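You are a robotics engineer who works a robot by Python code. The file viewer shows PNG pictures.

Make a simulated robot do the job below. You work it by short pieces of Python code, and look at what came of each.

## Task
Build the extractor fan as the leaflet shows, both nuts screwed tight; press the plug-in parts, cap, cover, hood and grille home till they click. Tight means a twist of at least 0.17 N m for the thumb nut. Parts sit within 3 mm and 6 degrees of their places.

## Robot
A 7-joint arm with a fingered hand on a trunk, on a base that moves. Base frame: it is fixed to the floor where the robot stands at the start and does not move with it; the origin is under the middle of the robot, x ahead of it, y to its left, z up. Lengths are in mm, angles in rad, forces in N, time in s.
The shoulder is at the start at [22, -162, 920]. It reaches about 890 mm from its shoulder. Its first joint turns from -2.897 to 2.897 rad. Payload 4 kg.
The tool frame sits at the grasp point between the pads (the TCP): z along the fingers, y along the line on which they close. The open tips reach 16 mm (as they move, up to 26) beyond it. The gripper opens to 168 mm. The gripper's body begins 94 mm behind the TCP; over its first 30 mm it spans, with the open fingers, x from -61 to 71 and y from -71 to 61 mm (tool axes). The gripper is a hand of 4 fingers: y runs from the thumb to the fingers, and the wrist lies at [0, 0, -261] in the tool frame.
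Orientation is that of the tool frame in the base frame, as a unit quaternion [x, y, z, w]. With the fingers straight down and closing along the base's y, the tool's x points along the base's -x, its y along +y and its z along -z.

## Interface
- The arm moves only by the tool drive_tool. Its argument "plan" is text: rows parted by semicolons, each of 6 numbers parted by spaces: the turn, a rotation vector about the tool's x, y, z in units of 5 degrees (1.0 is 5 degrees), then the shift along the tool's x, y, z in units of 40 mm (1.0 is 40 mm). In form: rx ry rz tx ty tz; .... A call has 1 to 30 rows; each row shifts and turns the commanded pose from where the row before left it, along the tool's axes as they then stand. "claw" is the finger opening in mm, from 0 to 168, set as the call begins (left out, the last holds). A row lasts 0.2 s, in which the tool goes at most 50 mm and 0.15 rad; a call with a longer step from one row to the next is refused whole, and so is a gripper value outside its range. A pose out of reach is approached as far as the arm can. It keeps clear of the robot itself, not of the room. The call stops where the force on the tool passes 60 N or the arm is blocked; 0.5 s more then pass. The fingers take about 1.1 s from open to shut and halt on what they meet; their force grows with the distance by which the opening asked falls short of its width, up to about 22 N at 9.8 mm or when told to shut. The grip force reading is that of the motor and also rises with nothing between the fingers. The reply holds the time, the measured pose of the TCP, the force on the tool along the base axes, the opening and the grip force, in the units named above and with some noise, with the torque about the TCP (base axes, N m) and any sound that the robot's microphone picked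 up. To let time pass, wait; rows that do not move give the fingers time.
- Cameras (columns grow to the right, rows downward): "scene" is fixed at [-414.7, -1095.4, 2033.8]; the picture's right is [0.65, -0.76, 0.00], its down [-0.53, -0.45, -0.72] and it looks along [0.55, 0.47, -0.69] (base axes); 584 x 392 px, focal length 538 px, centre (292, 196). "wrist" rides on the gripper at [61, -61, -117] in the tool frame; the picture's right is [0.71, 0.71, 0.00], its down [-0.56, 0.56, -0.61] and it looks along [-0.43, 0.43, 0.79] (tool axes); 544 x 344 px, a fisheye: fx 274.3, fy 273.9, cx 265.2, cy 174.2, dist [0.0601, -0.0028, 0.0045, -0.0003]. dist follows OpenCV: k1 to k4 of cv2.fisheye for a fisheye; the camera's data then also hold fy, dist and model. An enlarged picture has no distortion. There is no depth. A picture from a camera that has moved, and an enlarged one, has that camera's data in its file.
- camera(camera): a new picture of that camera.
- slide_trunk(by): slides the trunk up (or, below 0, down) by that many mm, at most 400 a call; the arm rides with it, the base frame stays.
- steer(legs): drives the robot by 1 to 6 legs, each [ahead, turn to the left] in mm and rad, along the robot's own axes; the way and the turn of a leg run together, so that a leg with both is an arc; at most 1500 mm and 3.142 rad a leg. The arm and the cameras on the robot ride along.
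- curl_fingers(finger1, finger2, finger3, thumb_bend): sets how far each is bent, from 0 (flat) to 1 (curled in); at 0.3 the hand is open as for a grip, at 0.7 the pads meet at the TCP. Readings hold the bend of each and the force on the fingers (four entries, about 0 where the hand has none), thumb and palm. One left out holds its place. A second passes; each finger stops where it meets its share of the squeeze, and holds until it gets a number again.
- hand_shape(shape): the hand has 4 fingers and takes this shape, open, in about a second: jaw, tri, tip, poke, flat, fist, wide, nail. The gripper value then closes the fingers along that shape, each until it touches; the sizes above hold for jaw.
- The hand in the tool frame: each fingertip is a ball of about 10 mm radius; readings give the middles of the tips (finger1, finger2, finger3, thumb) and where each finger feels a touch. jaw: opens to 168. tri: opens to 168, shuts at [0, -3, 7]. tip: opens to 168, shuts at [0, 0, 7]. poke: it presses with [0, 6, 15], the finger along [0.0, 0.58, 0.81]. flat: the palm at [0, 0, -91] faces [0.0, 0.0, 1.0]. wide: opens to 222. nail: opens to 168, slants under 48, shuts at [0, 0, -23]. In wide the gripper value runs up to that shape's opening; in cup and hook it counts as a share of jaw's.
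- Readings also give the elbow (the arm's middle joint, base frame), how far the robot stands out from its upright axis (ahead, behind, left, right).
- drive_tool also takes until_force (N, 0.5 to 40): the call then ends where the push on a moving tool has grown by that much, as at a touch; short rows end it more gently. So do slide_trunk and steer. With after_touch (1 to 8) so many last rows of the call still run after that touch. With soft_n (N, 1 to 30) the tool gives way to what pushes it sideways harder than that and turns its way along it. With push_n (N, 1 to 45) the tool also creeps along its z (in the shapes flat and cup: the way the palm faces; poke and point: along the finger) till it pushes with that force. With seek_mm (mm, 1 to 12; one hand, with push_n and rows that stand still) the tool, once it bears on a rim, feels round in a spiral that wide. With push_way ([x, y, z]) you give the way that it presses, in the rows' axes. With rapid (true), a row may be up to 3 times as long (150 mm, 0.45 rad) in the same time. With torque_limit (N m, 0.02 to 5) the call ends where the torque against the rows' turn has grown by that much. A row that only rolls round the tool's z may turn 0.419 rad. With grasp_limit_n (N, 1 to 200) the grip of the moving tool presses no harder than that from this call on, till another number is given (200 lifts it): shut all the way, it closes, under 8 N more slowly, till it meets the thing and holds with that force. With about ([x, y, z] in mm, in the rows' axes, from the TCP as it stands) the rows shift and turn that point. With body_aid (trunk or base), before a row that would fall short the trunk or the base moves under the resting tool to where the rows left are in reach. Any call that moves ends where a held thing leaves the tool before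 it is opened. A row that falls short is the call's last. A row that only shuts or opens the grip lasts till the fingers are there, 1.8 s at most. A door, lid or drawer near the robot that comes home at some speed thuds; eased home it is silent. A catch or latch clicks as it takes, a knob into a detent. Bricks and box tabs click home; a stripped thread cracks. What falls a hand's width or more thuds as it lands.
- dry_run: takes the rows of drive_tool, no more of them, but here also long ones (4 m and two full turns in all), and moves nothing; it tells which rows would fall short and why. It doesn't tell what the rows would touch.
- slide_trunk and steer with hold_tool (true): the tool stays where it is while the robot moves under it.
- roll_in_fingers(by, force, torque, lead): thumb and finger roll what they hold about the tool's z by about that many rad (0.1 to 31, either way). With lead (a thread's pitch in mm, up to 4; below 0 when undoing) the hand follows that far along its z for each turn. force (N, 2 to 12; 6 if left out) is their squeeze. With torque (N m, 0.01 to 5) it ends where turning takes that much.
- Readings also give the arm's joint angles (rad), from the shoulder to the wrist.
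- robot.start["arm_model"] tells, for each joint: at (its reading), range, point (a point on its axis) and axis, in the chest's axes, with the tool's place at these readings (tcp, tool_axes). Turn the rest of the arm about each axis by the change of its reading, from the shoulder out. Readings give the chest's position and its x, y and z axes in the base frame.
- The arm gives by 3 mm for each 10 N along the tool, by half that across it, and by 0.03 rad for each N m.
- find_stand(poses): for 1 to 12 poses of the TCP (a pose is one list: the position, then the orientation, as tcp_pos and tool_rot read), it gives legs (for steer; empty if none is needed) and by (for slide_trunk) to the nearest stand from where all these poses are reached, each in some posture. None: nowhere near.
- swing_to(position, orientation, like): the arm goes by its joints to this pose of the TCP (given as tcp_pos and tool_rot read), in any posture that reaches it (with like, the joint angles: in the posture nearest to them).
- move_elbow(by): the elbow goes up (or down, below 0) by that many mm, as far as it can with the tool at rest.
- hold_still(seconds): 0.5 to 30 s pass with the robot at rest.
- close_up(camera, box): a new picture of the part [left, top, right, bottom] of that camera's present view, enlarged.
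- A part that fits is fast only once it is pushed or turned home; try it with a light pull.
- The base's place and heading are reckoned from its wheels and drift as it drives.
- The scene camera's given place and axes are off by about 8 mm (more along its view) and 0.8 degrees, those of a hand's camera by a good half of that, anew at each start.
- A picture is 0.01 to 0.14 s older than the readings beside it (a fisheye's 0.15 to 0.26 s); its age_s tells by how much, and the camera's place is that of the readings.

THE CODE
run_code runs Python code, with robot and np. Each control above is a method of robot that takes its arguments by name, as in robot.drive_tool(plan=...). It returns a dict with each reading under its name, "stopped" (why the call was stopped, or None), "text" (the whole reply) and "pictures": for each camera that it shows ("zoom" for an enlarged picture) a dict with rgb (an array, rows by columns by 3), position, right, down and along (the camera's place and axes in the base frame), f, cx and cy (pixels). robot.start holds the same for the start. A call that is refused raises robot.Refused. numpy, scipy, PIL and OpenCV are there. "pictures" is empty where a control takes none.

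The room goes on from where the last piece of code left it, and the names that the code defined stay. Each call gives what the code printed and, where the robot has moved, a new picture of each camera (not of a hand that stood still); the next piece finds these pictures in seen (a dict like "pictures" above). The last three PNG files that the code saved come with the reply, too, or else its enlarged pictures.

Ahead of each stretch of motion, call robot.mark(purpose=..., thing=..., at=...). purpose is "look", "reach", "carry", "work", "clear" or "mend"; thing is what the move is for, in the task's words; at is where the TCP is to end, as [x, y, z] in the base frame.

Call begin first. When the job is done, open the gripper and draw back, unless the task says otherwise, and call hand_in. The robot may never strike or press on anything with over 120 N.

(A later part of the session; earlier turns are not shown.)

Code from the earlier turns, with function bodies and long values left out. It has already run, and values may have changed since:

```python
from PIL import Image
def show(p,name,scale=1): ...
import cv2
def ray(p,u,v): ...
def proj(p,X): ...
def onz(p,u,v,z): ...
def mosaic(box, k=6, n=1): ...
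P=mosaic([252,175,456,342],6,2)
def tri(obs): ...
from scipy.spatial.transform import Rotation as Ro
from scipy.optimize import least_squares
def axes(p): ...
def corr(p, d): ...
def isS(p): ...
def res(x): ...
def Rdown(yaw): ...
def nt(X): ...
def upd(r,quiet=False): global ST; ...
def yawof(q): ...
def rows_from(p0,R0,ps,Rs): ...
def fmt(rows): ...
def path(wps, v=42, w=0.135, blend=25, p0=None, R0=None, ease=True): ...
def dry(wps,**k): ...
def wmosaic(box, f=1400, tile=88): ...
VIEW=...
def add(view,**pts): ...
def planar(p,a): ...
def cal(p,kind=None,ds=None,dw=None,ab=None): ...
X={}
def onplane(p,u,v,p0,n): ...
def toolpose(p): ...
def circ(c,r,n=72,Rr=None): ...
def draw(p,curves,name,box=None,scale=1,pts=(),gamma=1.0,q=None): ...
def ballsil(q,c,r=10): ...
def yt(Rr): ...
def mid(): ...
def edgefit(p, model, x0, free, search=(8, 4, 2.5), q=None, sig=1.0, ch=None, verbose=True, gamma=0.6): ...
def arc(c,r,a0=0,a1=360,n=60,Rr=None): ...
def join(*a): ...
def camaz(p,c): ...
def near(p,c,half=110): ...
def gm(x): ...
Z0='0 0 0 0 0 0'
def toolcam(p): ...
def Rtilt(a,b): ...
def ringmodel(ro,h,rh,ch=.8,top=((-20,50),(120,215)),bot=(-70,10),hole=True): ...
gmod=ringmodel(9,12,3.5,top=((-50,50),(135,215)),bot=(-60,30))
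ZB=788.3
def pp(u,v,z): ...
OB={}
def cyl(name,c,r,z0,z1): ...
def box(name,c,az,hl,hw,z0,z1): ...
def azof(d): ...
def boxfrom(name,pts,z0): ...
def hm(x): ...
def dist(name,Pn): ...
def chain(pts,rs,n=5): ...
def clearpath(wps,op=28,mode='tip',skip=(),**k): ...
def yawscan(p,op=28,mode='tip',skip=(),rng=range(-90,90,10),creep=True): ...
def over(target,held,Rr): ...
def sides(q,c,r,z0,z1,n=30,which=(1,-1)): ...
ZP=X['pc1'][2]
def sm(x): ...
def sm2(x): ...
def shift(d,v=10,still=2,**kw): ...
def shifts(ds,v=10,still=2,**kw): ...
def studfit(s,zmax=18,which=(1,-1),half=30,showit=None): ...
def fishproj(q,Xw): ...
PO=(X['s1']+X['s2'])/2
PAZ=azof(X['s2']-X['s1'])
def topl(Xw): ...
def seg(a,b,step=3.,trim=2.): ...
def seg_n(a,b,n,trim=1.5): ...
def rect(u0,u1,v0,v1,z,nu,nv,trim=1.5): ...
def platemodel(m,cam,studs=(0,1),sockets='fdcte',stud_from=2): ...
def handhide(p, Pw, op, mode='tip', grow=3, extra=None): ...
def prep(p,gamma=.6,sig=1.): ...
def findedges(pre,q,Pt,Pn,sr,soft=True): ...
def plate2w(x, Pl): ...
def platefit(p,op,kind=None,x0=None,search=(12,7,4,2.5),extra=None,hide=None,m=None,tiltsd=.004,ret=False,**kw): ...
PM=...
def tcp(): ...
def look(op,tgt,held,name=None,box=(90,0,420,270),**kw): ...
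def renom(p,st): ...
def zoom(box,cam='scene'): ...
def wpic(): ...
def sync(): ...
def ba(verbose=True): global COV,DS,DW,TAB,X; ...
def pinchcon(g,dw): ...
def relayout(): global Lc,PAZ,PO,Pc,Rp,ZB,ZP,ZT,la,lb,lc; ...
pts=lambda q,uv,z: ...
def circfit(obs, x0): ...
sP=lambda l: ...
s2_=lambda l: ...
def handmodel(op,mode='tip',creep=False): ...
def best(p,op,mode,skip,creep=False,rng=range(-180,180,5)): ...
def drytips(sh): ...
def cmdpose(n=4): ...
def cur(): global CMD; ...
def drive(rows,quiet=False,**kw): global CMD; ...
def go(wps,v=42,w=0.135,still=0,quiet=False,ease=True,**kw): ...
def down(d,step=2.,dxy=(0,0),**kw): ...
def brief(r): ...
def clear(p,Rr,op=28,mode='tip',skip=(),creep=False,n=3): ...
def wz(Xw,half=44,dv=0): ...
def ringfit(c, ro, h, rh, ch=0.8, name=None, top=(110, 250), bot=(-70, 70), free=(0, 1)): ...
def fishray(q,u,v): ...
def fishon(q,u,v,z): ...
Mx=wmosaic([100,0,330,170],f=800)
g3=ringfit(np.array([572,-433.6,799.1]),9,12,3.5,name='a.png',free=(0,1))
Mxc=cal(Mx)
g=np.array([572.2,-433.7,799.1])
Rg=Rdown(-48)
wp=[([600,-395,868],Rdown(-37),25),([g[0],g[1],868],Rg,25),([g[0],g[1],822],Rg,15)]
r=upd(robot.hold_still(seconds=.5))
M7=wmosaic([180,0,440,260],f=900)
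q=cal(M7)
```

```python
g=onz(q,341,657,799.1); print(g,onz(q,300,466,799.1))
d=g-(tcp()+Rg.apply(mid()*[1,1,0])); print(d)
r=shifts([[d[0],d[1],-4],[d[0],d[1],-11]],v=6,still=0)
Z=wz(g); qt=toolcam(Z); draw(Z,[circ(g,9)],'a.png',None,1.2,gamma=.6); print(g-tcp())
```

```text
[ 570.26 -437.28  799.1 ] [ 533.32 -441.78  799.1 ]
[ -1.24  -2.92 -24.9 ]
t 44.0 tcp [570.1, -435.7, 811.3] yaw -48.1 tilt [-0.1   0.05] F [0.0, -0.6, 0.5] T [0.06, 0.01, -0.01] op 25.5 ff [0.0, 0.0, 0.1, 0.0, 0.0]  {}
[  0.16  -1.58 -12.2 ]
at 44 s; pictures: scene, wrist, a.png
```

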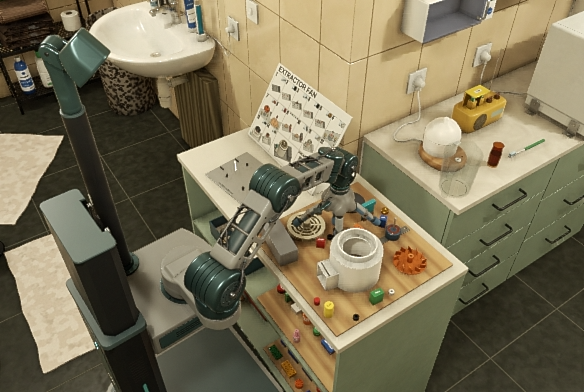

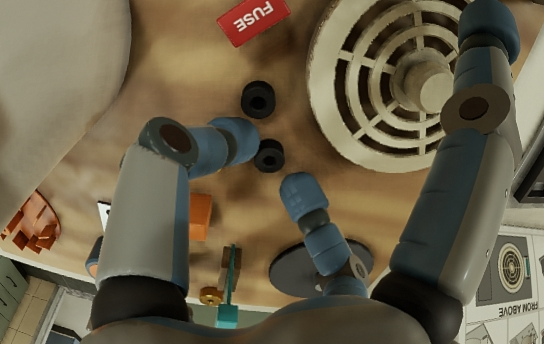

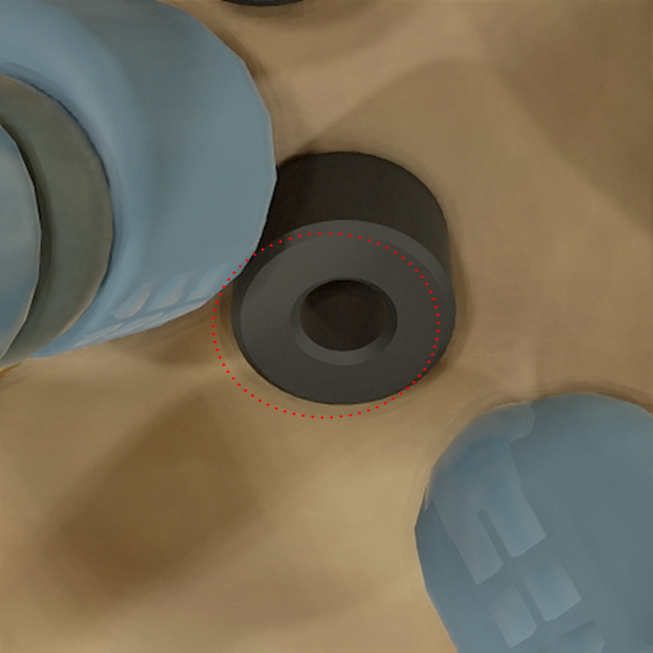

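```python
r=down(9,1.2,until_force=2)
r=drive(Z0,claw=10.5); print(r['fingertips'])
robot.mark(purpose='carry',thing='rubber grommet',at=[581,19,807])
r=shift([0,0,24],v=9,still=0); print(r['fingertips'])
def heldfit(model,x0,name=None,free=(0,1,2,3,4),search=(14,8,5,3),box=(230,120,318,208)):
    Z=zoom(list(box),'wrist'); qt=toolcam(Z); x=edgefit(Z,model,x0,[0,1],search=search[:2],q=qt,verbose=False); x=edgefit(Z,model,x,list(free),search=search[1:],q=qt)
    if name: draw(Z,[model(x)[0]],name,None,1.2,gamma=.55,q=qt)
    return x
HELD=heldfit(gmod,[.6,.4,5.7,0,0],'a.png')
```

```text
t 45.8 tcp [571.9, -437.4, 806.6] yaw -48.1 tilt [0. 0.] F [0.5, 0.2, 0.6] T [0.0, 0.01, 0.04] op 25.5 ff [0.2, 0.1, 0.0, 0.0, 0.4] STOP: stopped in row 6: the force on the tool changed by as much as was asked; the commanded pose now lies on the ro {'touch': [None, None, None, [-1.2, -23.2, 17.9]]}
t 46.5 tcp [571.9, -437.4, 806.5] yaw -48.1 tilt [-0.1   0.05] F [-0.3, -0.2, -0.3] T [0.01, 0.0, -0.02] op 15.6 ff [0.1, 5.1, 0.1, 0.0, 5.0]  {'mean force': [0.1, -0.26, 0.48], 'touch': [None, [1.2, 8.8, 6.0], None, [1.4, -8.4, 6.2]]}
[[122.9, 0.5, -12.9], [0.0, 16.4, 5.3], [-123.3, 0.0, -11.3], [-0.1, -16.0, 5.7]]
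t 47.8 tcp [571.5, -438.3, 831.2] yaw -48.1 tilt [0.05 0.1 ] F [-0.3, -0.1, -0.3] T [0.0, 0.0, 0.03] op 14.8 ff [0.1, 4.0, 0.0, 0.1, 4.0]  {'touch': [None, [0.7, 8.4, 6.5], None, [1.9, -7.4, 6.2]]}
[[103.6, 0.0, 2.2], [0.7, 16.6, 5.5], [-102.8, 0.1, 2.2], [-0.1, -16.0, 5.7]]
edges 129 / 130 inl 127 med 0.16 [ 2.45  0.18  5.45  0.54 -0.41]
at 48 s; pictures: scene, wrist, a.png
```

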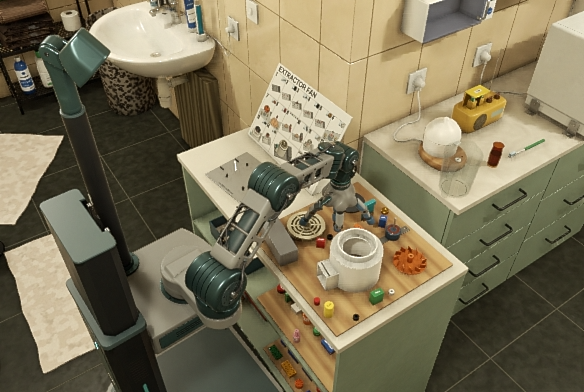

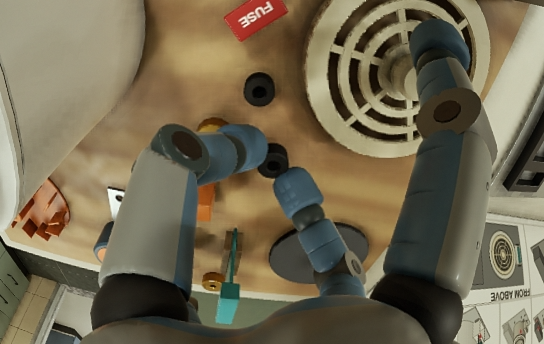

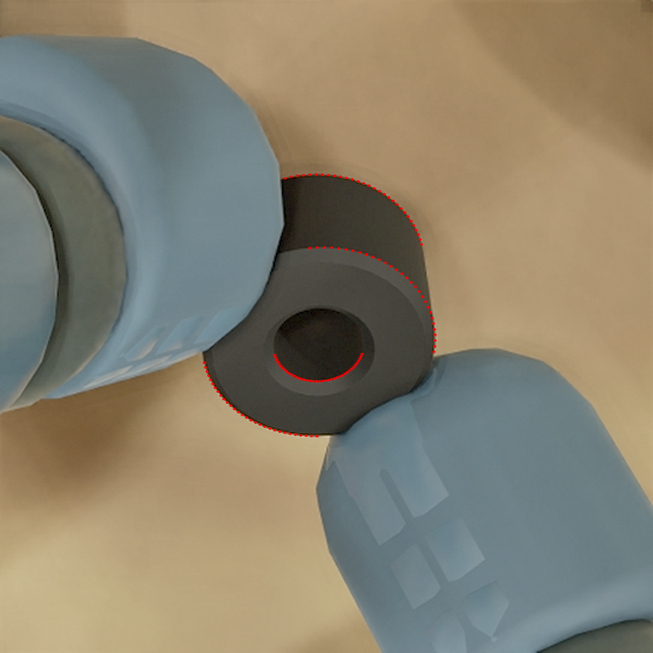

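```python
def bottom(H,h): return H[:3]+Rtilt(H[3],H[4]).apply([0,0,h])
def clearpath(wps,op=28,mode='tip',skip=(),creep=False,**k):
    p,Rr=cur(); best={}
    for row in path(wps,**k):
        for _ in range(2):
            p=p+Rr.apply(row[3:]*20); Rr=Rr*Ro.from_rotvec(row[:3]*np.radians(2.5))
            for d,nm in clear(p,Rr,op,mode,skip,creep):
                if nm not in best or d<best[nm][0]: best[nm]=(d,p.round())
    l=sorted([(v[0],k,v[1]) for k,v in best.items()],key=lambda a:a[0])[:3]; print(l); return l[0][0]
OB.pop('g3'); hb=bottom(HELD,12); Rg=Rdown(-20); t1=over(X['s2']+[0,0,8],hb,Rg)
p0=cur()[0]
wp=[([p0[0],p0[1]+3,872],Rdown(-48),25),([548,-300,895],Rdown(-42)),([555,-90,895],Rdown(-25)),([t1[0],t1[1],878],Rg,30),(t1,Rg,15)]
assert clearpath(wp,15,creep=True)>4
r=go(wp,still=2)
def look(op,tgt,held,name=None,box=(90,0,440,270),**kw):
    M=wmosaic(list(box),f=900); x,q,E,nr,ok,Pl=platefit(M,op,ret=True,**kw); tp,Rr=toolpose(M)
    T_=plate2w(x,np.array([tgt],float))[0]; d=T_-(tp+Rr.apply(held)); print('to go',d,'| reading',tcp(),'cmd',cur()[0])
    im=draw(M,[plate2w(x,Pl[ok])],None,gamma=.7,pts=[T_]); Image.fromarray(cv2.resize(im,None,fx=.65,fy=.65,interpolation=cv2.INTER_AREA)).save(name or 'a.png')
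    return d,M,x
HELD=heldfit(gmod,HELD); hb=bottom(HELD,12)
d,M,x=look(15,[55,0,42],hb,studs=(1,))
```

```text
[(6.0, 'gk', array([ 571., -437.,  834.])), (10.9, 's2', array([578.,  19., 853.])), (16.7, 'shutter', array([ 566., -410.,  876.]))]
t 51.7 tcp [582.2, 18.5, 851.9] yaw -19.9 tilt [-0.23  0.04] F [-0.1, -0.3, 0.0] T [-0.01, 0.0, 0.01] op 15.3 ff [0.1, 4.4, 0.0, 0.0, 4.4]  {'mean force': [0.05, -0.02, -0.24], 'touch': [None, [0.8, 9.3, 6.0], None, [0.7, -7.9, 5.7]]}
edges 129 / 130 inl 127 med 0.13 [ 2.52  0.17  5.28  0.93 -0.43]
plate: n 110 inl 98 med 0.30 shift [-1.42 -1.55 -1.3 ] turn [ 0.27 -0.28  0.29]
to go [-0.47 -1.39 -8.27] | reading [582.2  18.5 851.9] cmd [582.9   18.69 853.42]
at 52 s; pictures: scene, wrist, a.png
```

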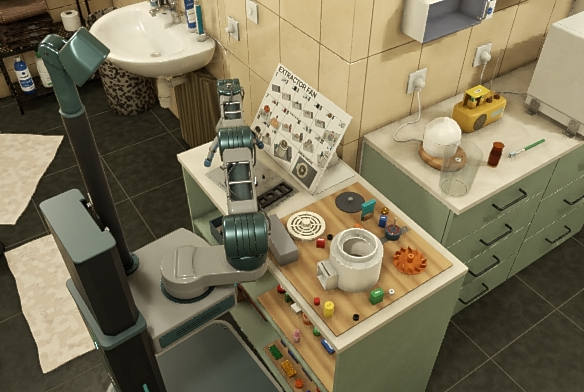

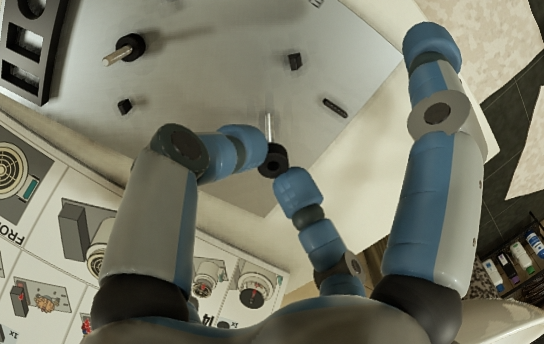

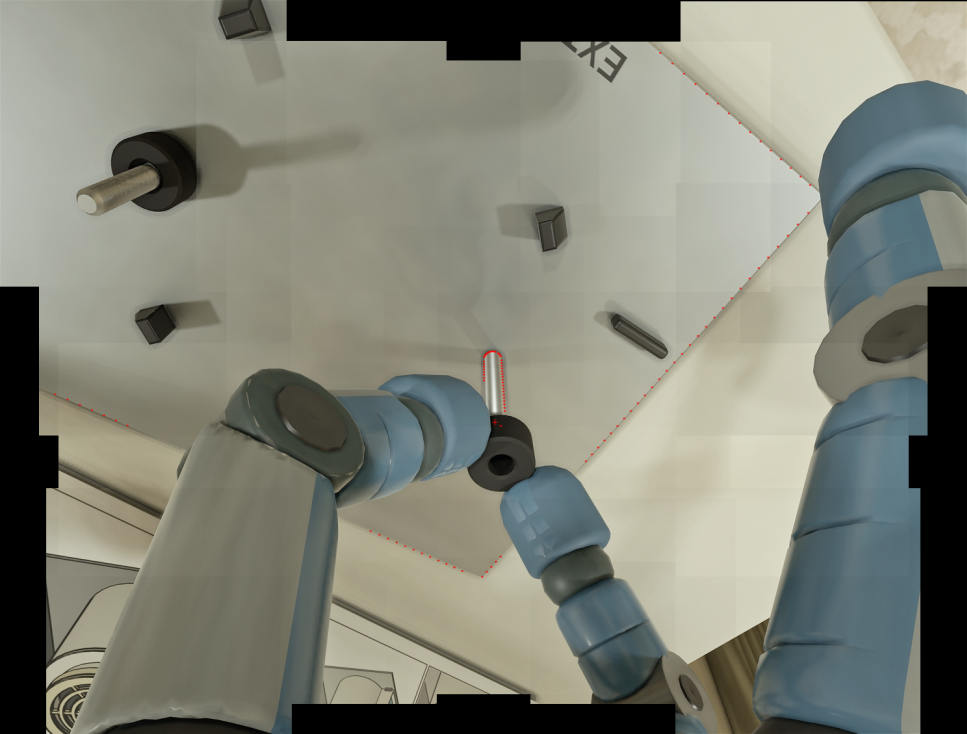

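```python
def thread(d,depth,step=1.6,lead=5.,**kw):
    # sideways correction over the first `lead` mm, then straight down
    p0,R0=cur(); n=int(np.ceil(depth/step)); ps=[p0+[d[0]*min(1,depth*(i+1)/n/lead),d[1]*min(1,depth*(i+1)/n/lead),-depth*(i+1)/n] for i in range(n)]
    return drive(rows_from(p0,R0,ps,[R0]*n),**kw)
r=thread(d,18,until_force=2.5)
Z=zoom([225,100,320,195],'wrist'); draw(Z,[],'a.png',None,1.1,gamma=.6)
```

```text
t 54.4 tcp [583.6, 18.4, 837.2] yaw -19.9 tilt [-0.23  0.04] F [-0.8, -0.9, 0.6] T [0.02, -0.03, -0.02] op 15.3 ff [0.1, 4.2, 0.0, 0.1, 4.6]  {'touch': [None, [0.7, 8.7, 5.8], None, [0.2, -8.5, 5.7]]}
at 54 s; pictures: scene, wrist, a.png
```

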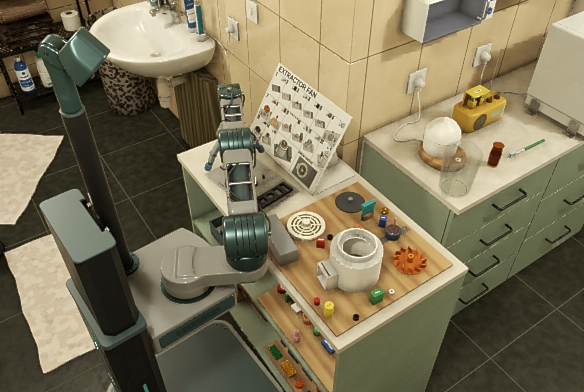

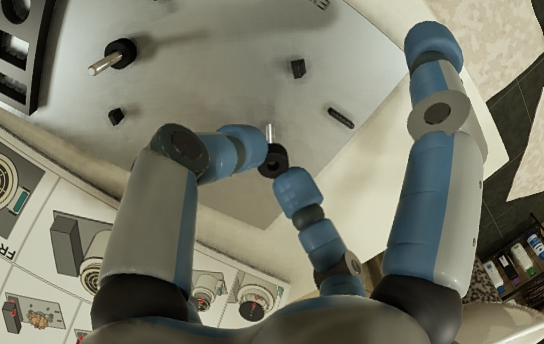

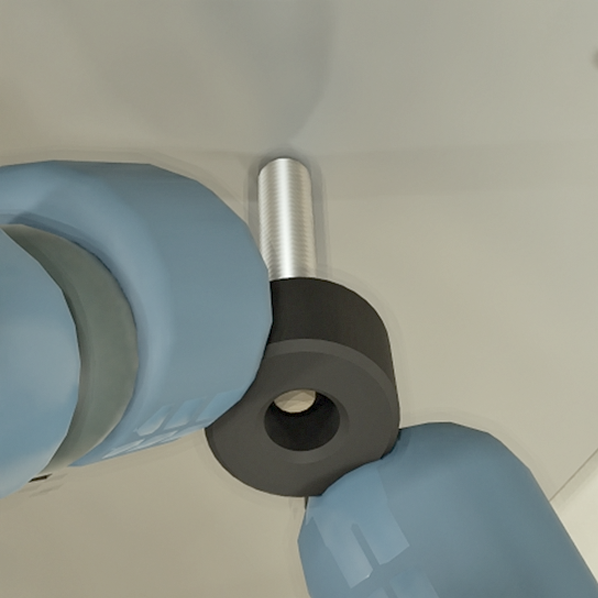

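```python
r=down(cur()[0][2]-807.5,4,until_force=4)
robot.mark(purpose='clear',thing='rubber grommet',at=[582,18,880])
r=drive(Z0,claw=28)
Z=zoom([225,100,320,195],'wrist'); draw(Z,[],'a.png',None,.8,gamma=.6)
cyl('gB',X['s2'],9,ZP,ZP+12)
mc=(X['mh1']+X['mh2'])/2; print(mc,X['shaft'],azof(X['mh1']-X['mh2']),np.linalg.norm(X['mh1']-X['mh2']))
Pc=cal(P); M1c=cal(VIEW['M1'][0]); M2bc=cal(VIEW['M2b'][0])
print('body',circfit([(Pc,sP([(1001,410),(1120,412),(1060,369),(1062,457)])),(M1c,[(430,1306),(548,1308),(489,1270),(489,1345)]),(M2bc,[(271,790),(449,845),(330,757),(400,869)])],[670,-580,820,22]))
best([*mc[:2],818],55,'jaw',('motor','shaft'),rng=range(-90,0,3))
print(clear([*mc[:2],818],Rdown(-63),55,'jaw',('motor','shaft'),n=5))
```

```text
t 56.3 tcp [582.2, 17.2, 807.9] yaw -19.9 tilt [-0.09  0.13] F [0.7, 1.2, 1.4] T [0.03, -0.03, -0.03] op 15.6 ff [0.0, 5.6, 0.1, 0.0, 3.8]  {'touch': [None, [1.2, 9.1, 6.3], None, [1.3, -7.5, 6.2]]}
t 57.6 tcp [581.8, 16.8, 807.6] yaw -19.9 tilt [-0.23  0.04] F [0.5, 0.0, 0.8] T [0.0, 0.02, 0.03] op 28.2 ff [0.0, 0.0, 0.0, 0.0, 0.0]  {'mean force': [0.58, 0.63, 0.56]}
[ 670.26 -581.54  790.37] [ 670.33 -581.4   868.79] -17.97357517685482 110.2082841262113
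body (array([ 670.87, -582.57,  814.5 ,   24.22]), np.float64(1.96))
jaw [(13.9, 'damp', -66), (12.2, 'damp', -69), (11.6, 'damp', -63), (9.8, 'damp', -72), (9.2, 'damp', -60), (7.4, 'damp', -75), (6.9, 'damp', -57)]
[(11.6, 'damp'), (19.4, 'imp'), (29.4, 'term'), (35.9, 'shutter'), (41.2, 'hood')]
at 58 s; pictures: scene, wrist, a.png
```

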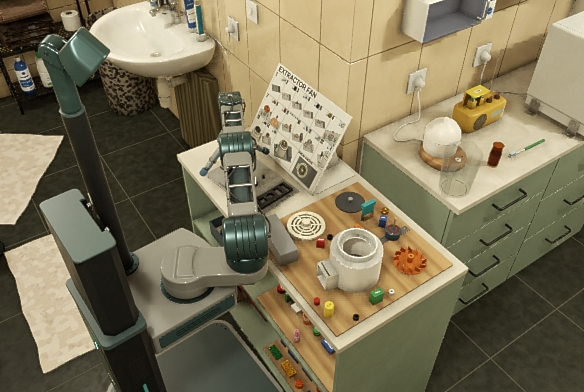

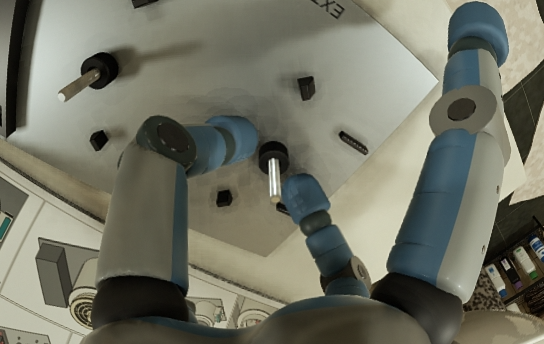

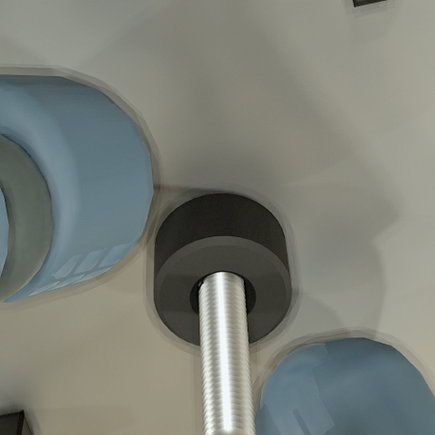

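```python
Rg=Rdown(-64); p0=cur()[0]
wp=[([p0[0],p0[1],868],None,25),([565,-120,925],Rdown(-30)),([600,-400,945],Rdown(-55)),([mc[0],mc[1],935],Rg)]
assert clearpath(wp,28,skip=('gB',))>4
robot.mark(purpose='reach',thing='motor',at=[float(mc[0]),float(mc[1]),814])
dry(wp); r=go(wp)
r=upd(robot.hand_shape(shape='jaw')); print(r['fingertips'],r['joint angles'],r['chest position'])
M8=wmosaic([150,20,400,260],f=1000); q=cal(M8)
draw(M8,[circ([*mc[:2],815],24),circ(X['mh1'],4),circ(X['mh2'],4),circ(X['shaft'],3)],'a.png',gamma=.8)
```

```text
[(7.7, 's2', array([582.,  17., 812.])), (28.5, 'leaflet', array([582.,  17., 812.])), (29.3, 'lug3', array([582.,  17., 812.]))]
19 every row is in reach
fingertips at the last pose, as now bent (base frame): [[617.0, -471.0, 947.0], [692.0, -571.0, 929.0], [725.0, -692.0, 946.0], [650.0, -591.0, 928.0]]
t 61.9 tcp [671.2, -581.7, 934.6] yaw -63.9 tilt [-0.19  0.12] F [-0.3, -0.3, -0.9] T [-0.03, 0.03, 0.0] op 28.2 ff [0.0, 0.0, 0.0, 0.0, 0.0]  {}
t 62.8 tcp [669.9, -581.0, 934.1] yaw -63.9 tilt [-0.16 -0.04] F [0.3, 0.8, 0.1] T [0.01, 0.02, -0.01] op 167.1 ff [0.1, 0.1, 0.0, 0.0, 0.1]  {}
[[93.8, -0.2, 6.4], [-0.1, 91.0, 8.0], [-93.7, -0.2, 6.3], [-0.7, -90.1, 6.6]] [0.775, -0.63, 0.775, 0.822, 0.094, 1.548, -0.901] [57.8, -252.8, 1004.6]
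at 63 s; pictures: scene, wrist, a.png
```

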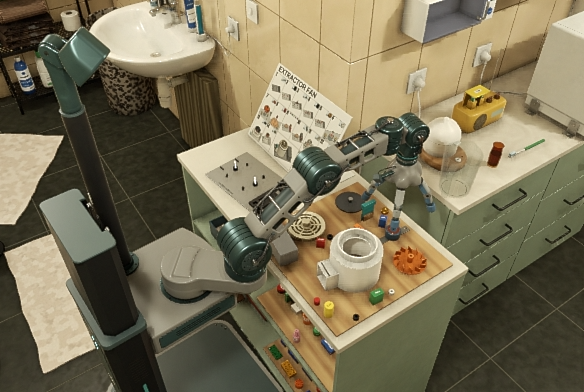

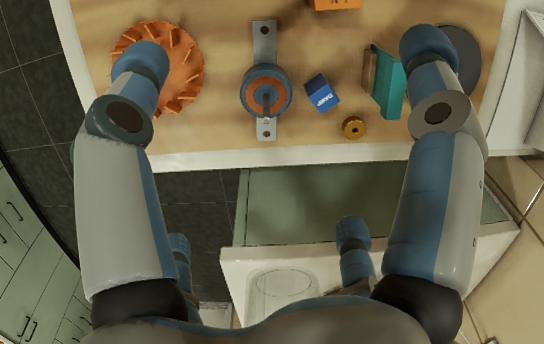

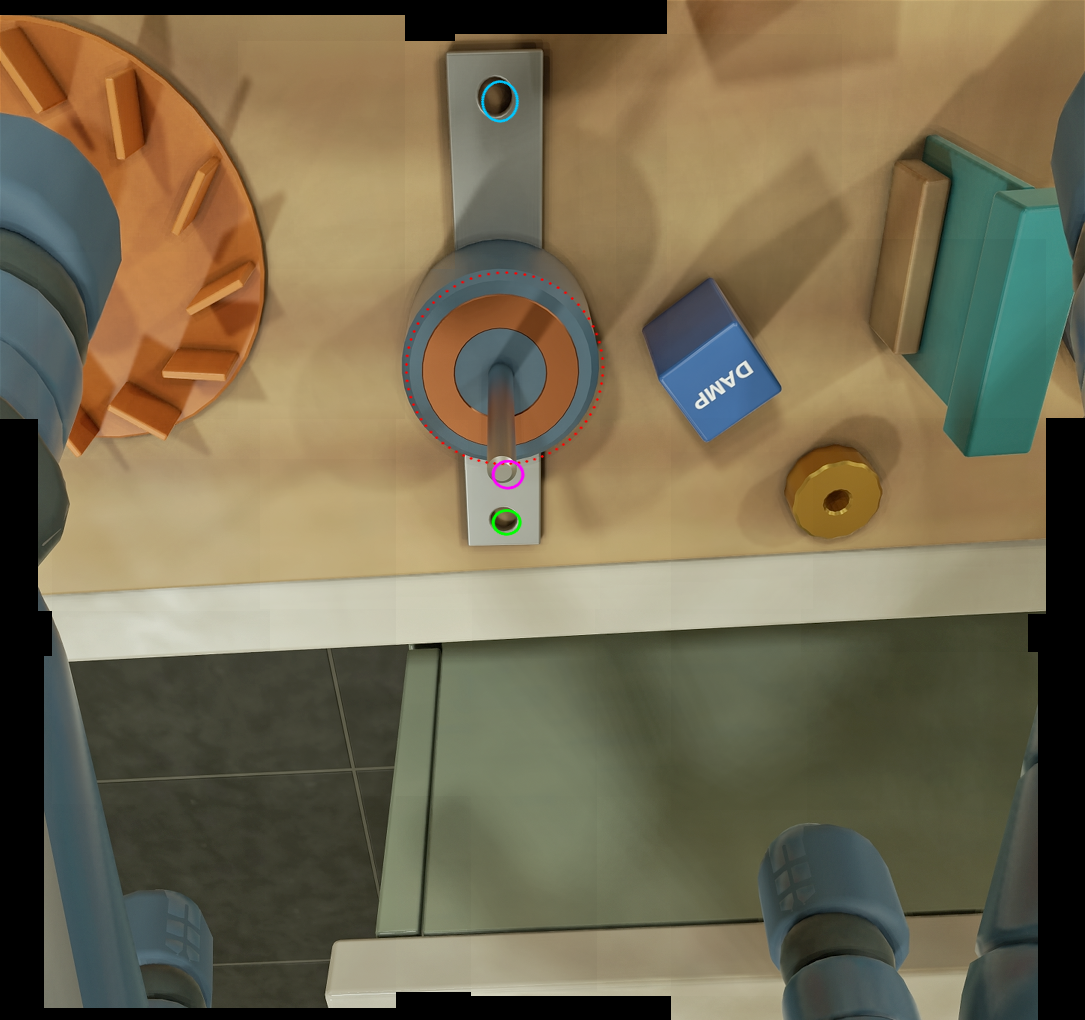

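```python
VIEW['M8']=(M8,'W',1)
h2,h1=onz(q,497,96,790.3),onz(q,504,520,790.3); mc=(h1+h2)/2; maz=azof(h1-h2); print(h1,h2,mc,maz,np.linalg.norm(h1-h2))
cs=[onz(q,u,v,790.3) for u,v in [(447,51),(543,49),(540,544),(469,546)]]; Rm_=Ro.from_euler('z',maz,degrees=True); print([Rm_.inv().apply(c-mc)[:2] for c in cs])
def onaxis(q,u,v,c):
    d=ray(q,u,v); k=((c[:2]-q['position'][:2])@d[:2])/(d[:2]@d[:2]); return q['position']+k*d
print(onaxis(q,500.5,370,mc),onaxis(q,502,471,mc))
def bm(x): return join(arc([mc[0]+x[4],mc[1]+x[5],x[0]],x[1],n=60),arc([mc[0]+x[4],mc[1]+x[5],x[0]],x[2],azof(q['position']-mc)-140,azof(q['position']-mc)+140,n=40),arc([mc[0]+x[4],mc[1]+x[5],x[6]],x[3],azof(q['position']-mc)+80,azof(q['position']-mc)+150,n=20),arc([mc[0]+x[4],mc[1]+x[5],x[6]],x[3],azof(q['position']-mc)-150,azof(q['position']-mc)-80,n=20))
xb=edgefit(M8,bm,[816,18.5,11,23.5,0,0,814],[0,1,2,3,6],search=(6,4,2))
print('n1',onz(q,836,499,798)); n1=onz(q,836,499,798); cyl('n1',n1,12,ZB,798)
print('damp',[onz(q,u,v,821.5) for u,v in [(660,378),(736,325),(782,389),(706,442)]])
wp=[([mc[0],mc[1],880],Rg,18),([mc[0],mc[1],830],Rg,25),([mc[0],mc[1],814],Rg,10)]
r=go(wp,claw=60,still=1); print(r['fingertips'])
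Z=wz([*mc[:2],816],70); draw(Z,[circ([*mc[:2],xb[0]],xb[1]),circ(h2,4)],'a.png',None,1.3,gamma=.8)
```

```text
[ 721.68 -599.06  790.3 ] [ 616.54 -564.84  790.3 ] [ 669.11 -581.95  790.3 ] -18.027186946890254 110.56169633931994
[array([-64.35, -11.05]), array([-64.32,  10.49]), array([63.74, 10.76]), array([ 63.98, -10.72])]
[ 669.02 -582.21  814.83] [ 669.01 -582.24  869.06]
edges 128 / 140 inl 96 med 0.5 [817.25  18.95  10.83  24.33   0.     0.   814.76]
n1 [ 742.29 -506.24  798.  ]
damp [array([ 680.95, -546.1 ,  821.5 ]), array([ 674.37, -526.56,  821.5 ]), array([ 693.27, -519.02,  821.5 ]), array([ 700.78, -539.12,  821.5 ])]
t 65.1 tcp [668.2, -580.7, 815.0] yaw -63.9 tilt [-0.16 -0.04] F [-0.4, -0.6, 0.5] T [-0.01, -0.01, 0.02] op 58.7 ff [0.0, 0.0, 0.1, 0.0, 0.1]  {}
[[38.9, 0.2, 7.5], [0.2, 38.7, 7.4], [-38.7, -0.3, 7.7], [0.5, -39.1, 7.1]]
at 65 s; pictures: scene, wrist, a.png
```

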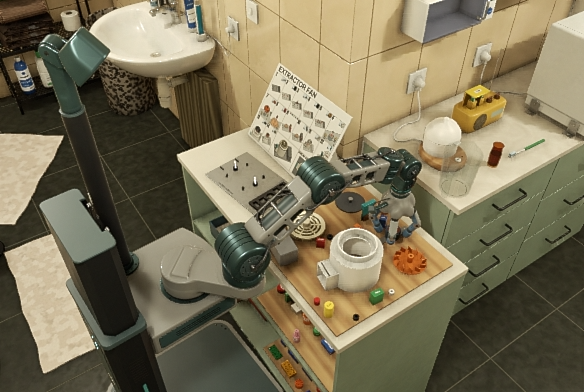

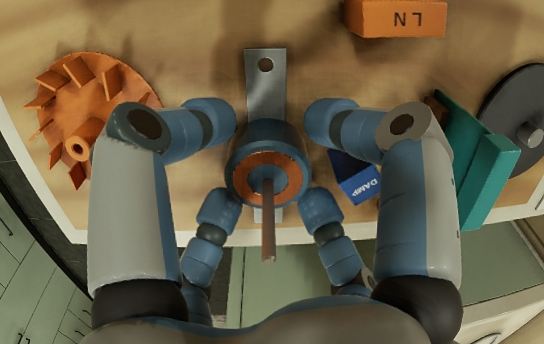

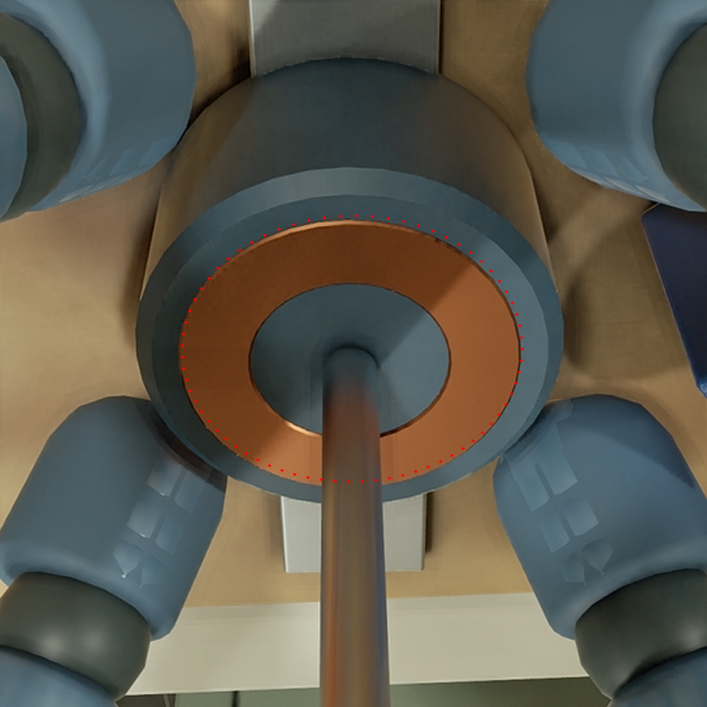

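```python
r=drive(Z0,claw=36); print(r['fingertips'])
robot.mark(purpose='carry',thing='motor',at=[573,-35,826])
r=shifts([[0,0,12,8],[0,0,85,30]],still=1); print(r['fingertips'])
M9=wmosaic([205,30,330,275],f=1300); qt=toolcam(M9)
def Rhold(x): return Rtilt(x[3],x[4])*Ro.from_euler('z',x[5],degrees=True)
MD=dict(hl=64,hw=10.8,hr=4.0,top=25.2,cr=19,ci=11,sh=79)
def motormodel(x,m=MD):
    # tool frame; origin in the middle of the bar's top; own x runs toward the camera's end
    Rr=Rhold(x); c=np.array(x[:3]); T=lambda a:(Rr.apply(a[0])+c,Rr.apply(a[1])+c)
    cam=Rr.inv().apply(qt['position']-c)
    return T(join(seg_n((28,m['hw'],0),(m['hl'],m['hw'],0),20),seg_n((28,-m['hw'],0),(m['hl'],-m['hw'],0),20),seg_n((m['hl'],-m['hw'],0),(m['hl'],m['hw'],0),14),arc([55,0,0],m['hr'],n=30),
      arc([0,0,-m['top']],m['cr'],-150,150,50),arc([0,0,-m['top']],m['ci'],-140,140,30),sides({'position':cam},np.zeros(2),3,-m['sh']+3,-m['top']-4,25),
      seg_n((-m['hl'],4,0),(-m['hl'],m['hw'],0),5,1),seg_n((-m['hl'],-4,0),(-m['hl'],-m['hw'],0),5,1)))
c0=Rg.inv().apply(np.r_[mc[:2],790.3]-[668.2,-580.7,815.0]); print(c0)
xm=edgefit(M9,motormodel,[*c0,0,0,-46],[0,1,5],search=(16,10),q=qt); xm=edgefit(M9,motormodel,xm,[0,1,2,3,4,5],search=(8,5,3),q=qt)
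draw(M9,[motormodel(xm)[0]],'a.png',q=qt,gamma=.8)
```

```text
t 66.9 tcp [668.4, -580.9, 815.0] yaw -63.9 tilt [-0.16 -0.04] F [0.5, 0.3, -0.7] T [0.0, 0.01, 0.0] op 45.5 ff [18.0, 18.9, 19.6, 0.1, 18.2]  {'mean force': [-0.01, -0.3, -0.11], 'touch': [[22.2, -1.4, 5.6], [-0.9, 24.1, 6.3], [-26.4, 1.1, 6.5], [-1.1, -24.0, 5.7]]}
[[28.6, 0.2, 6.0], [0.3, 29.9, 5.7], [-31.4, 0.1, 5.8], [0.0, -30.3, 5.6]]
t 69.1 tcp [670.1, -580.9, 900.3] yaw -63.9 tilt [-0.32 -0.07] F [0.1, -0.1, -3.1] T [-0.04, 0.01, -0.03] op 45.5 ff [17.9, 18.8, 19.7, 0.0, 18.3]  {'touch': [[22.5, -0.4, 6.0], [-0.9, 24.4, 6.9], [-24.8, 1.4, 6.0], [-0.8, -23.7, 6.5]]}
[[28.6, 0.2, 6.0], [0.3, 29.9, 5.7], [-31.4, 0.1, 5.8], [0.0, -30.3, 5.6]]
[-1.52  0.27 24.7 ]
edges 182 / 224 inl 78 med 1.92 [ -1.45   0.2   24.7    0.     0.   -46.25]
edges 211 / 224 inl 172 med 0.38 [ -0.68  -0.41  21.57   0.87   1.03 -46.37]
at 69 s; pictures: scene, wrist, a.png
```

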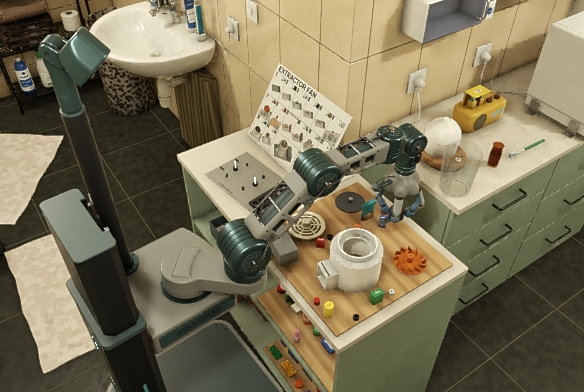

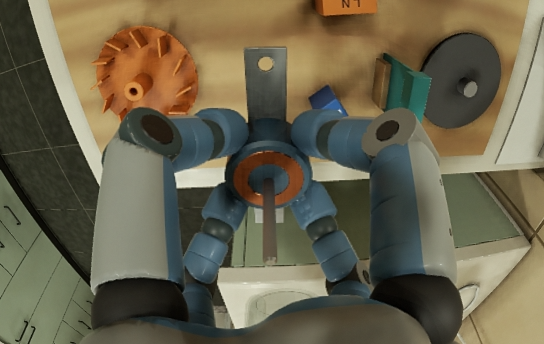

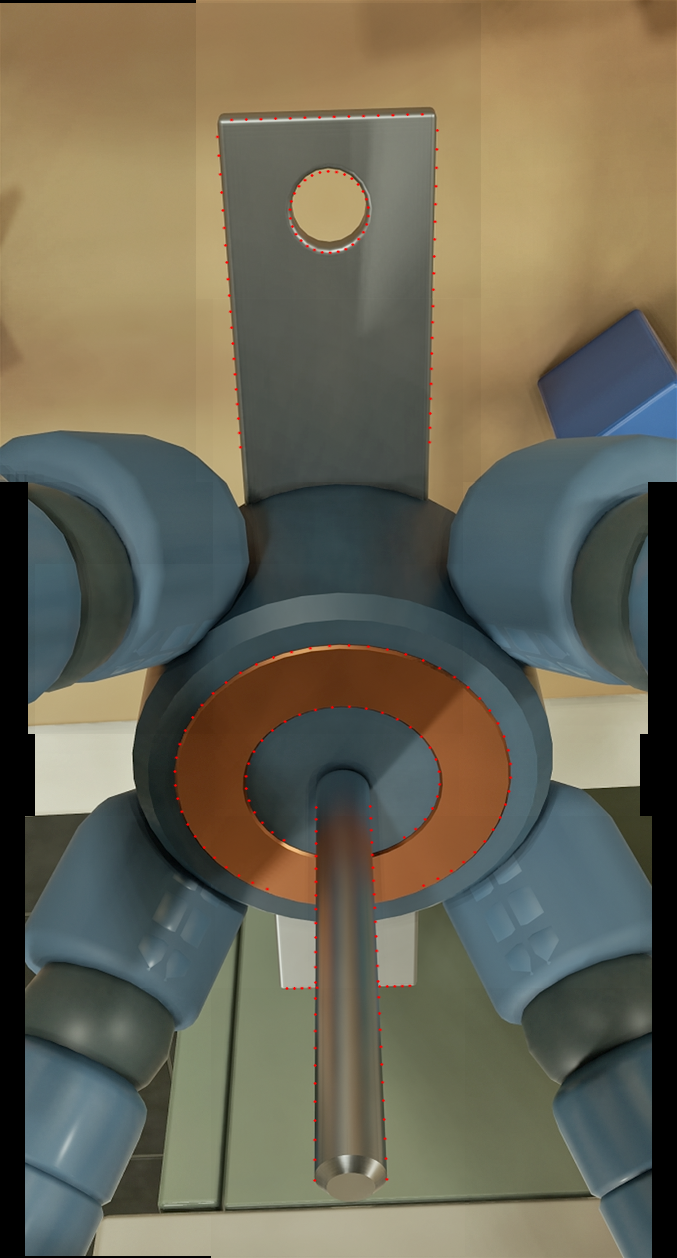

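```python
def mm2(x): return motormodel(x,dict(hl=x[6],hw=x[7],hr=x[8],top=x[9],cr=x[10],ci=x[11],sh=79))
xm2=edgefit(M9,mm2,[-1.3,.2,23.8,0,0,-46.3,64,11,4.1,25,19,11],[0,1,5,6,7,8,9,10,11],search=(9,5,3),q=qt)
xm3=edgefit(M9,mm2,xm2,[0,1,2,5,6,7,8,9,10,11],search=(4,3),q=qt)
xm=xm2[:6].copy()
def yawfor(x,az): return az-180+x[5]   # hand turn that lays the held thing's own x along azimuth az
psi=yawfor(xm,PAZ+180); Rg=Rdown(psi); print(psi,azof((Rg*Rhold(xm)).apply([1,0,0])))
hb=xm[:3]+[0,0,3]; t1=over(PO+[0,0,42+10],hb,Rg); print(t1)
wp=[([650,-520,920],Rdown(-55)),([585,-330,920],Rdown(-15)),([t1[0],t1[1]-15,905],Rg),(t1+[0,0,18],Rg,25),(t1,Rg,12)]
assert clearpath(wp,46,'jaw',skip=('motor','shaft'))>8
dry(wp); r=go(wp,still=2); print(r['joint angles'])
M10=wmosaic([120,0,410,275],f=900); show(M10,'a.png')
```

```text
edges 220 / 224 inl 205 med 0.27 [ -1.26   0.04  23.8    0.     0.   -46.26  63.93  11.01   4.01  27.5   18.99  10.98]
edges 220 / 224 inl 201 med 0.24 [ -1.2   -0.01  23.62   0.     0.   -46.26  63.89  11.     4.01  27.4   18.97  10.97]
36.14792569127819 -97.59641241867962
[572.41 -35.92 864.46]
[(24.8, 's1', array([556., -39., 864.])), (35.5, 's2', array([556., -39., 864.])), (44.3, 'shutter', array([ 648., -517.,  917.]))]
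18 every row is in reach
fingertips at the last pose, as now bent (base frame): [[549.0, -53.0, 859.0], [554.0, -11.0, 859.0], [598.0, -17.0, 859.0], [590.0, -60.0, 859.0]]
t 73.6 tcp [572.7, -35.8, 864.0] yaw 36.1 tilt [ 0.07 -0.22] F [0.8, 0.0, -2.1] T [0.02, 0.0, 0.01] op 45.7 ff [17.5, 20.0, 20.8, 0.0, 17.8]  {'mean force': [-0.1, 0.36, -3.08], 'touch': [[21.8, 0.6, 6.6], [-0.8, 22.7, 6.0], [-25.8, 0.4, 6.1], [-1.0, -23.9, 5.7]]}
[0.457, -1.461, 0.639, 1.3, 0.003, 1.206, -1.407]
at 74 s; pictures: scene, wrist, a.png
```

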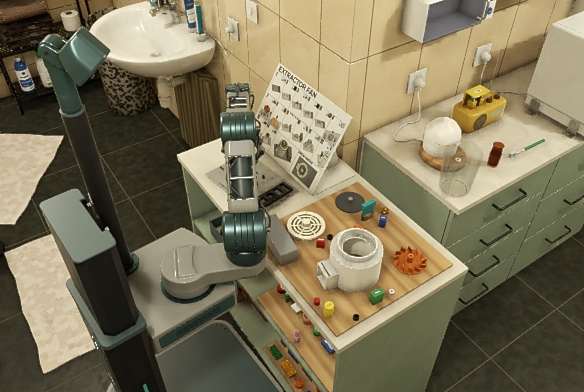

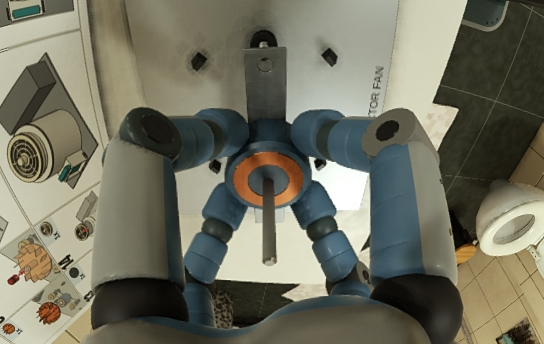

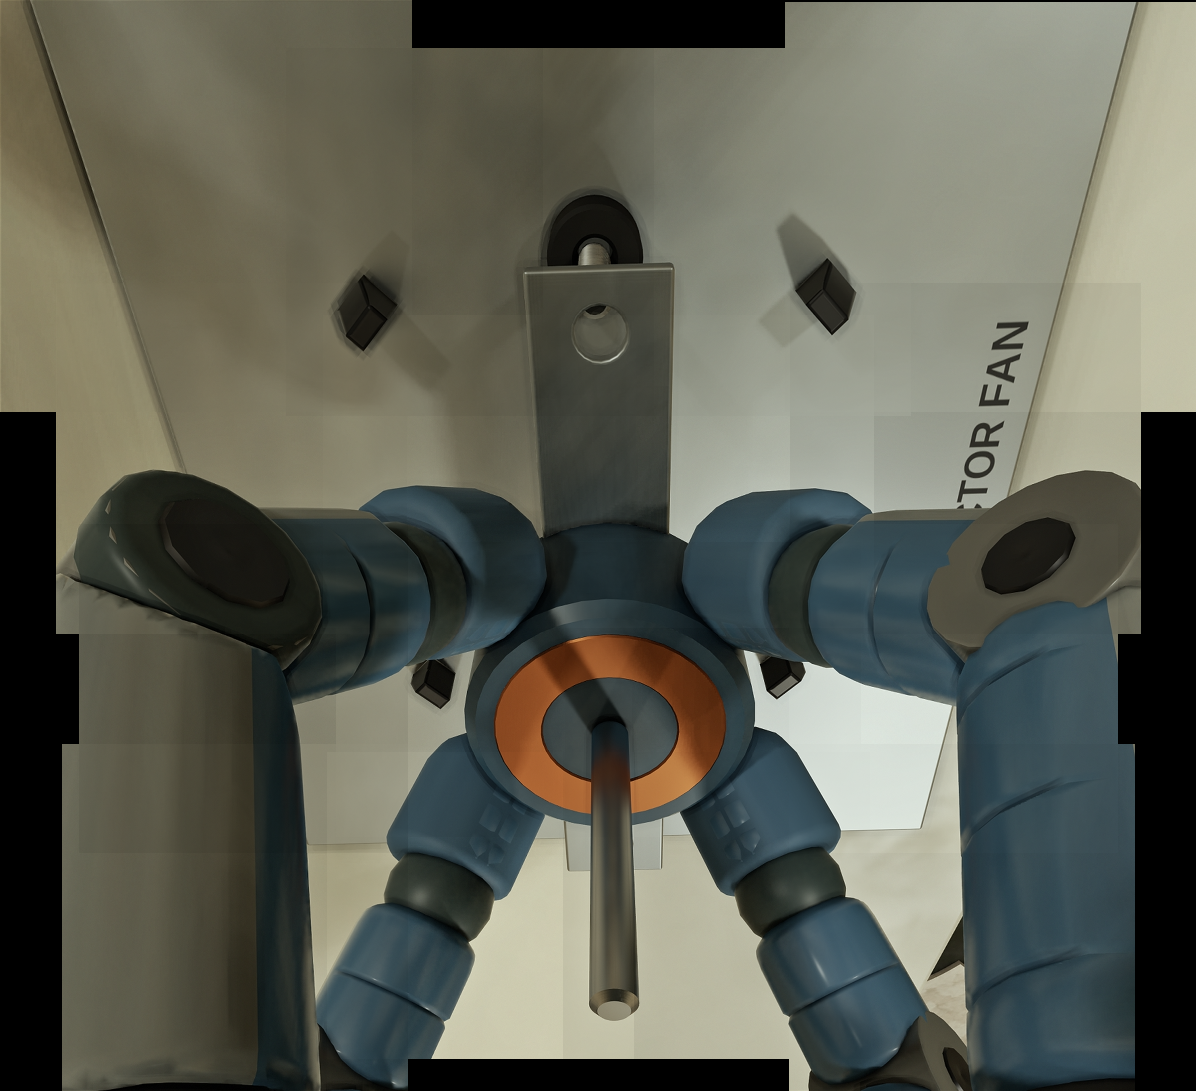

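```python
def genfit(p,model,x0=None,search=(12,7,4,2.5),op=46,mode='jaw',tiltsd=.003,zsd=2.,hide=None,extra=None):
    # model(cam in plate frame) -> points, neighbours, flag 'test against the hand'
    q=cal(p); pre=prep(p); piv=toolpose(p)[0]; x=np.r_[np.zeros(6) if x0 is None else x0[:6],piv]; Pl,Pn=model(topl(q['position']))
    vis=~handhide(p,plate2w(x,Pl),op,mode,extra=extra)
    if hide is not None: vis&=~hide(Pl,topl(q['position']))
    for sr in search:
        E,nr,ok=findedges(pre,q,plate2w(x,Pl),plate2w(x,Pn),sr); ok&=vis
        f=lambda y:np.r_[((proj(q,plate2w(np.r_[y,piv],Pl[ok]))-E[ok])*nr[ok]).sum(1),y[3:5]/tiltsd,y[2]/zsd]
        x[:6]=least_squares(f,x[:6],loss='cauchy',f_scale=max(sr/4,.7),x_scale=[1,1,1,.005,.005,.005]).x
    e=f(x[:6])[:-3]; print('fit: n',ok.sum(),'inl',(abs(e)<1).sum(),'med %.2f'%np.median(abs(e)),'shift',x[:3],'turn',np.degrees(x[3:6]))
    return x,Pl[ok]
def outline(cam): return rect(PM['u0'],PM['u1'],-PM['v'],PM['v'],0,110,70)
def mod(cam):
    az=azof(cam[:2]-[-55,0]); return join(outline(cam),sides({'position':cam},np.array([-55.,0]),3,14,20,12),arc([-55,0,42],2,az+120,az+240,14),arc([-55,0,.8],9,az-80,az+80,25))
x,Pl=genfit(M10,mod,extra=[[0,0,0,26]])
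qt=toolcam(M10); xm2=edgefit(M10,mm2,xm3,[0,1,2,3,4,5],search=(4,3),q=qt); xm=xm2[:6]
tp,Rr=toolpose(M10); Rw=Rr*Rhold(xm); cw=tp+Rr.apply(xm[:3])
for sg in(1,-1): print(plate2w(x,np.array([[-55.*sg,0,42]]))[0]-(cw+Rw.apply([55*sg,0,3])))
draw(M10,[plate2w(x,Pl)],'a.png',(400,150,800,420),2.5,gamma=.7,pts=[plate2w(x,np.array([[-55.,0,42]]))[0]])
```

```text
fit: n 104 inl 90 med 0.21 shift [-0.07 -2.17  1.16] turn [ 0.14 -0.71  0.14]
edges 206 / 224 inl 160 med 0.3 [ -1.32   0.21  23.58  -0.21   0.24 -46.52  63.89  11.     4.01  27.4   18.97  10.97]
[ 0.05 -2.26 -9.01]
[ 0.2  -2.28 -8.14]
at 74 s; pictures: a.png
```

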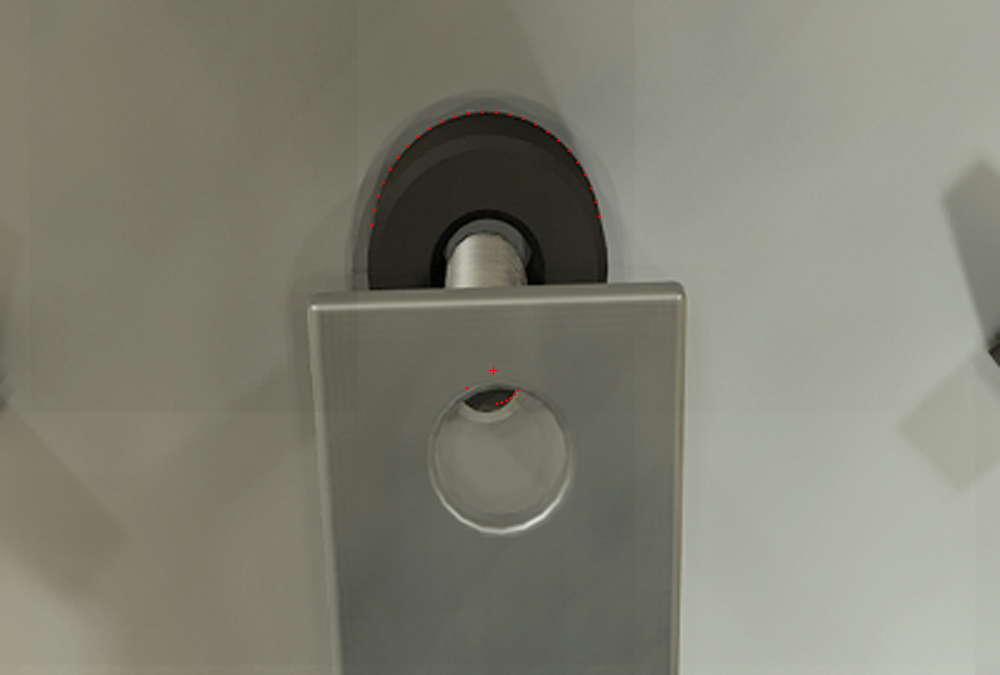

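```python
r=thread([.1,-1.9],17,until_force=3)
Z=zoom([225,20,310,105],'wrist'); draw(Z,[],'a.png',None,1.1,gamma=.7)
```

```text
t 76.3 tcp [573.0, -36.7, 847.9] yaw 36.1 tilt [ 0.07 -0.22] F [-0.1, -0.4, -2.6] T [0.0, 0.01, 0.03] op 45.7 ff [17.5, 20.6, 21.2, 0.0, 18.1]  {'touch': [[22.1, 1.0, 5.8], [-1.1, 24.8, 5.5], [-25.9, 1.4, 6.2], [-1.1, -23.8, 5.2]]}
at 76 s; pictures: scene, wrist, a.png
```

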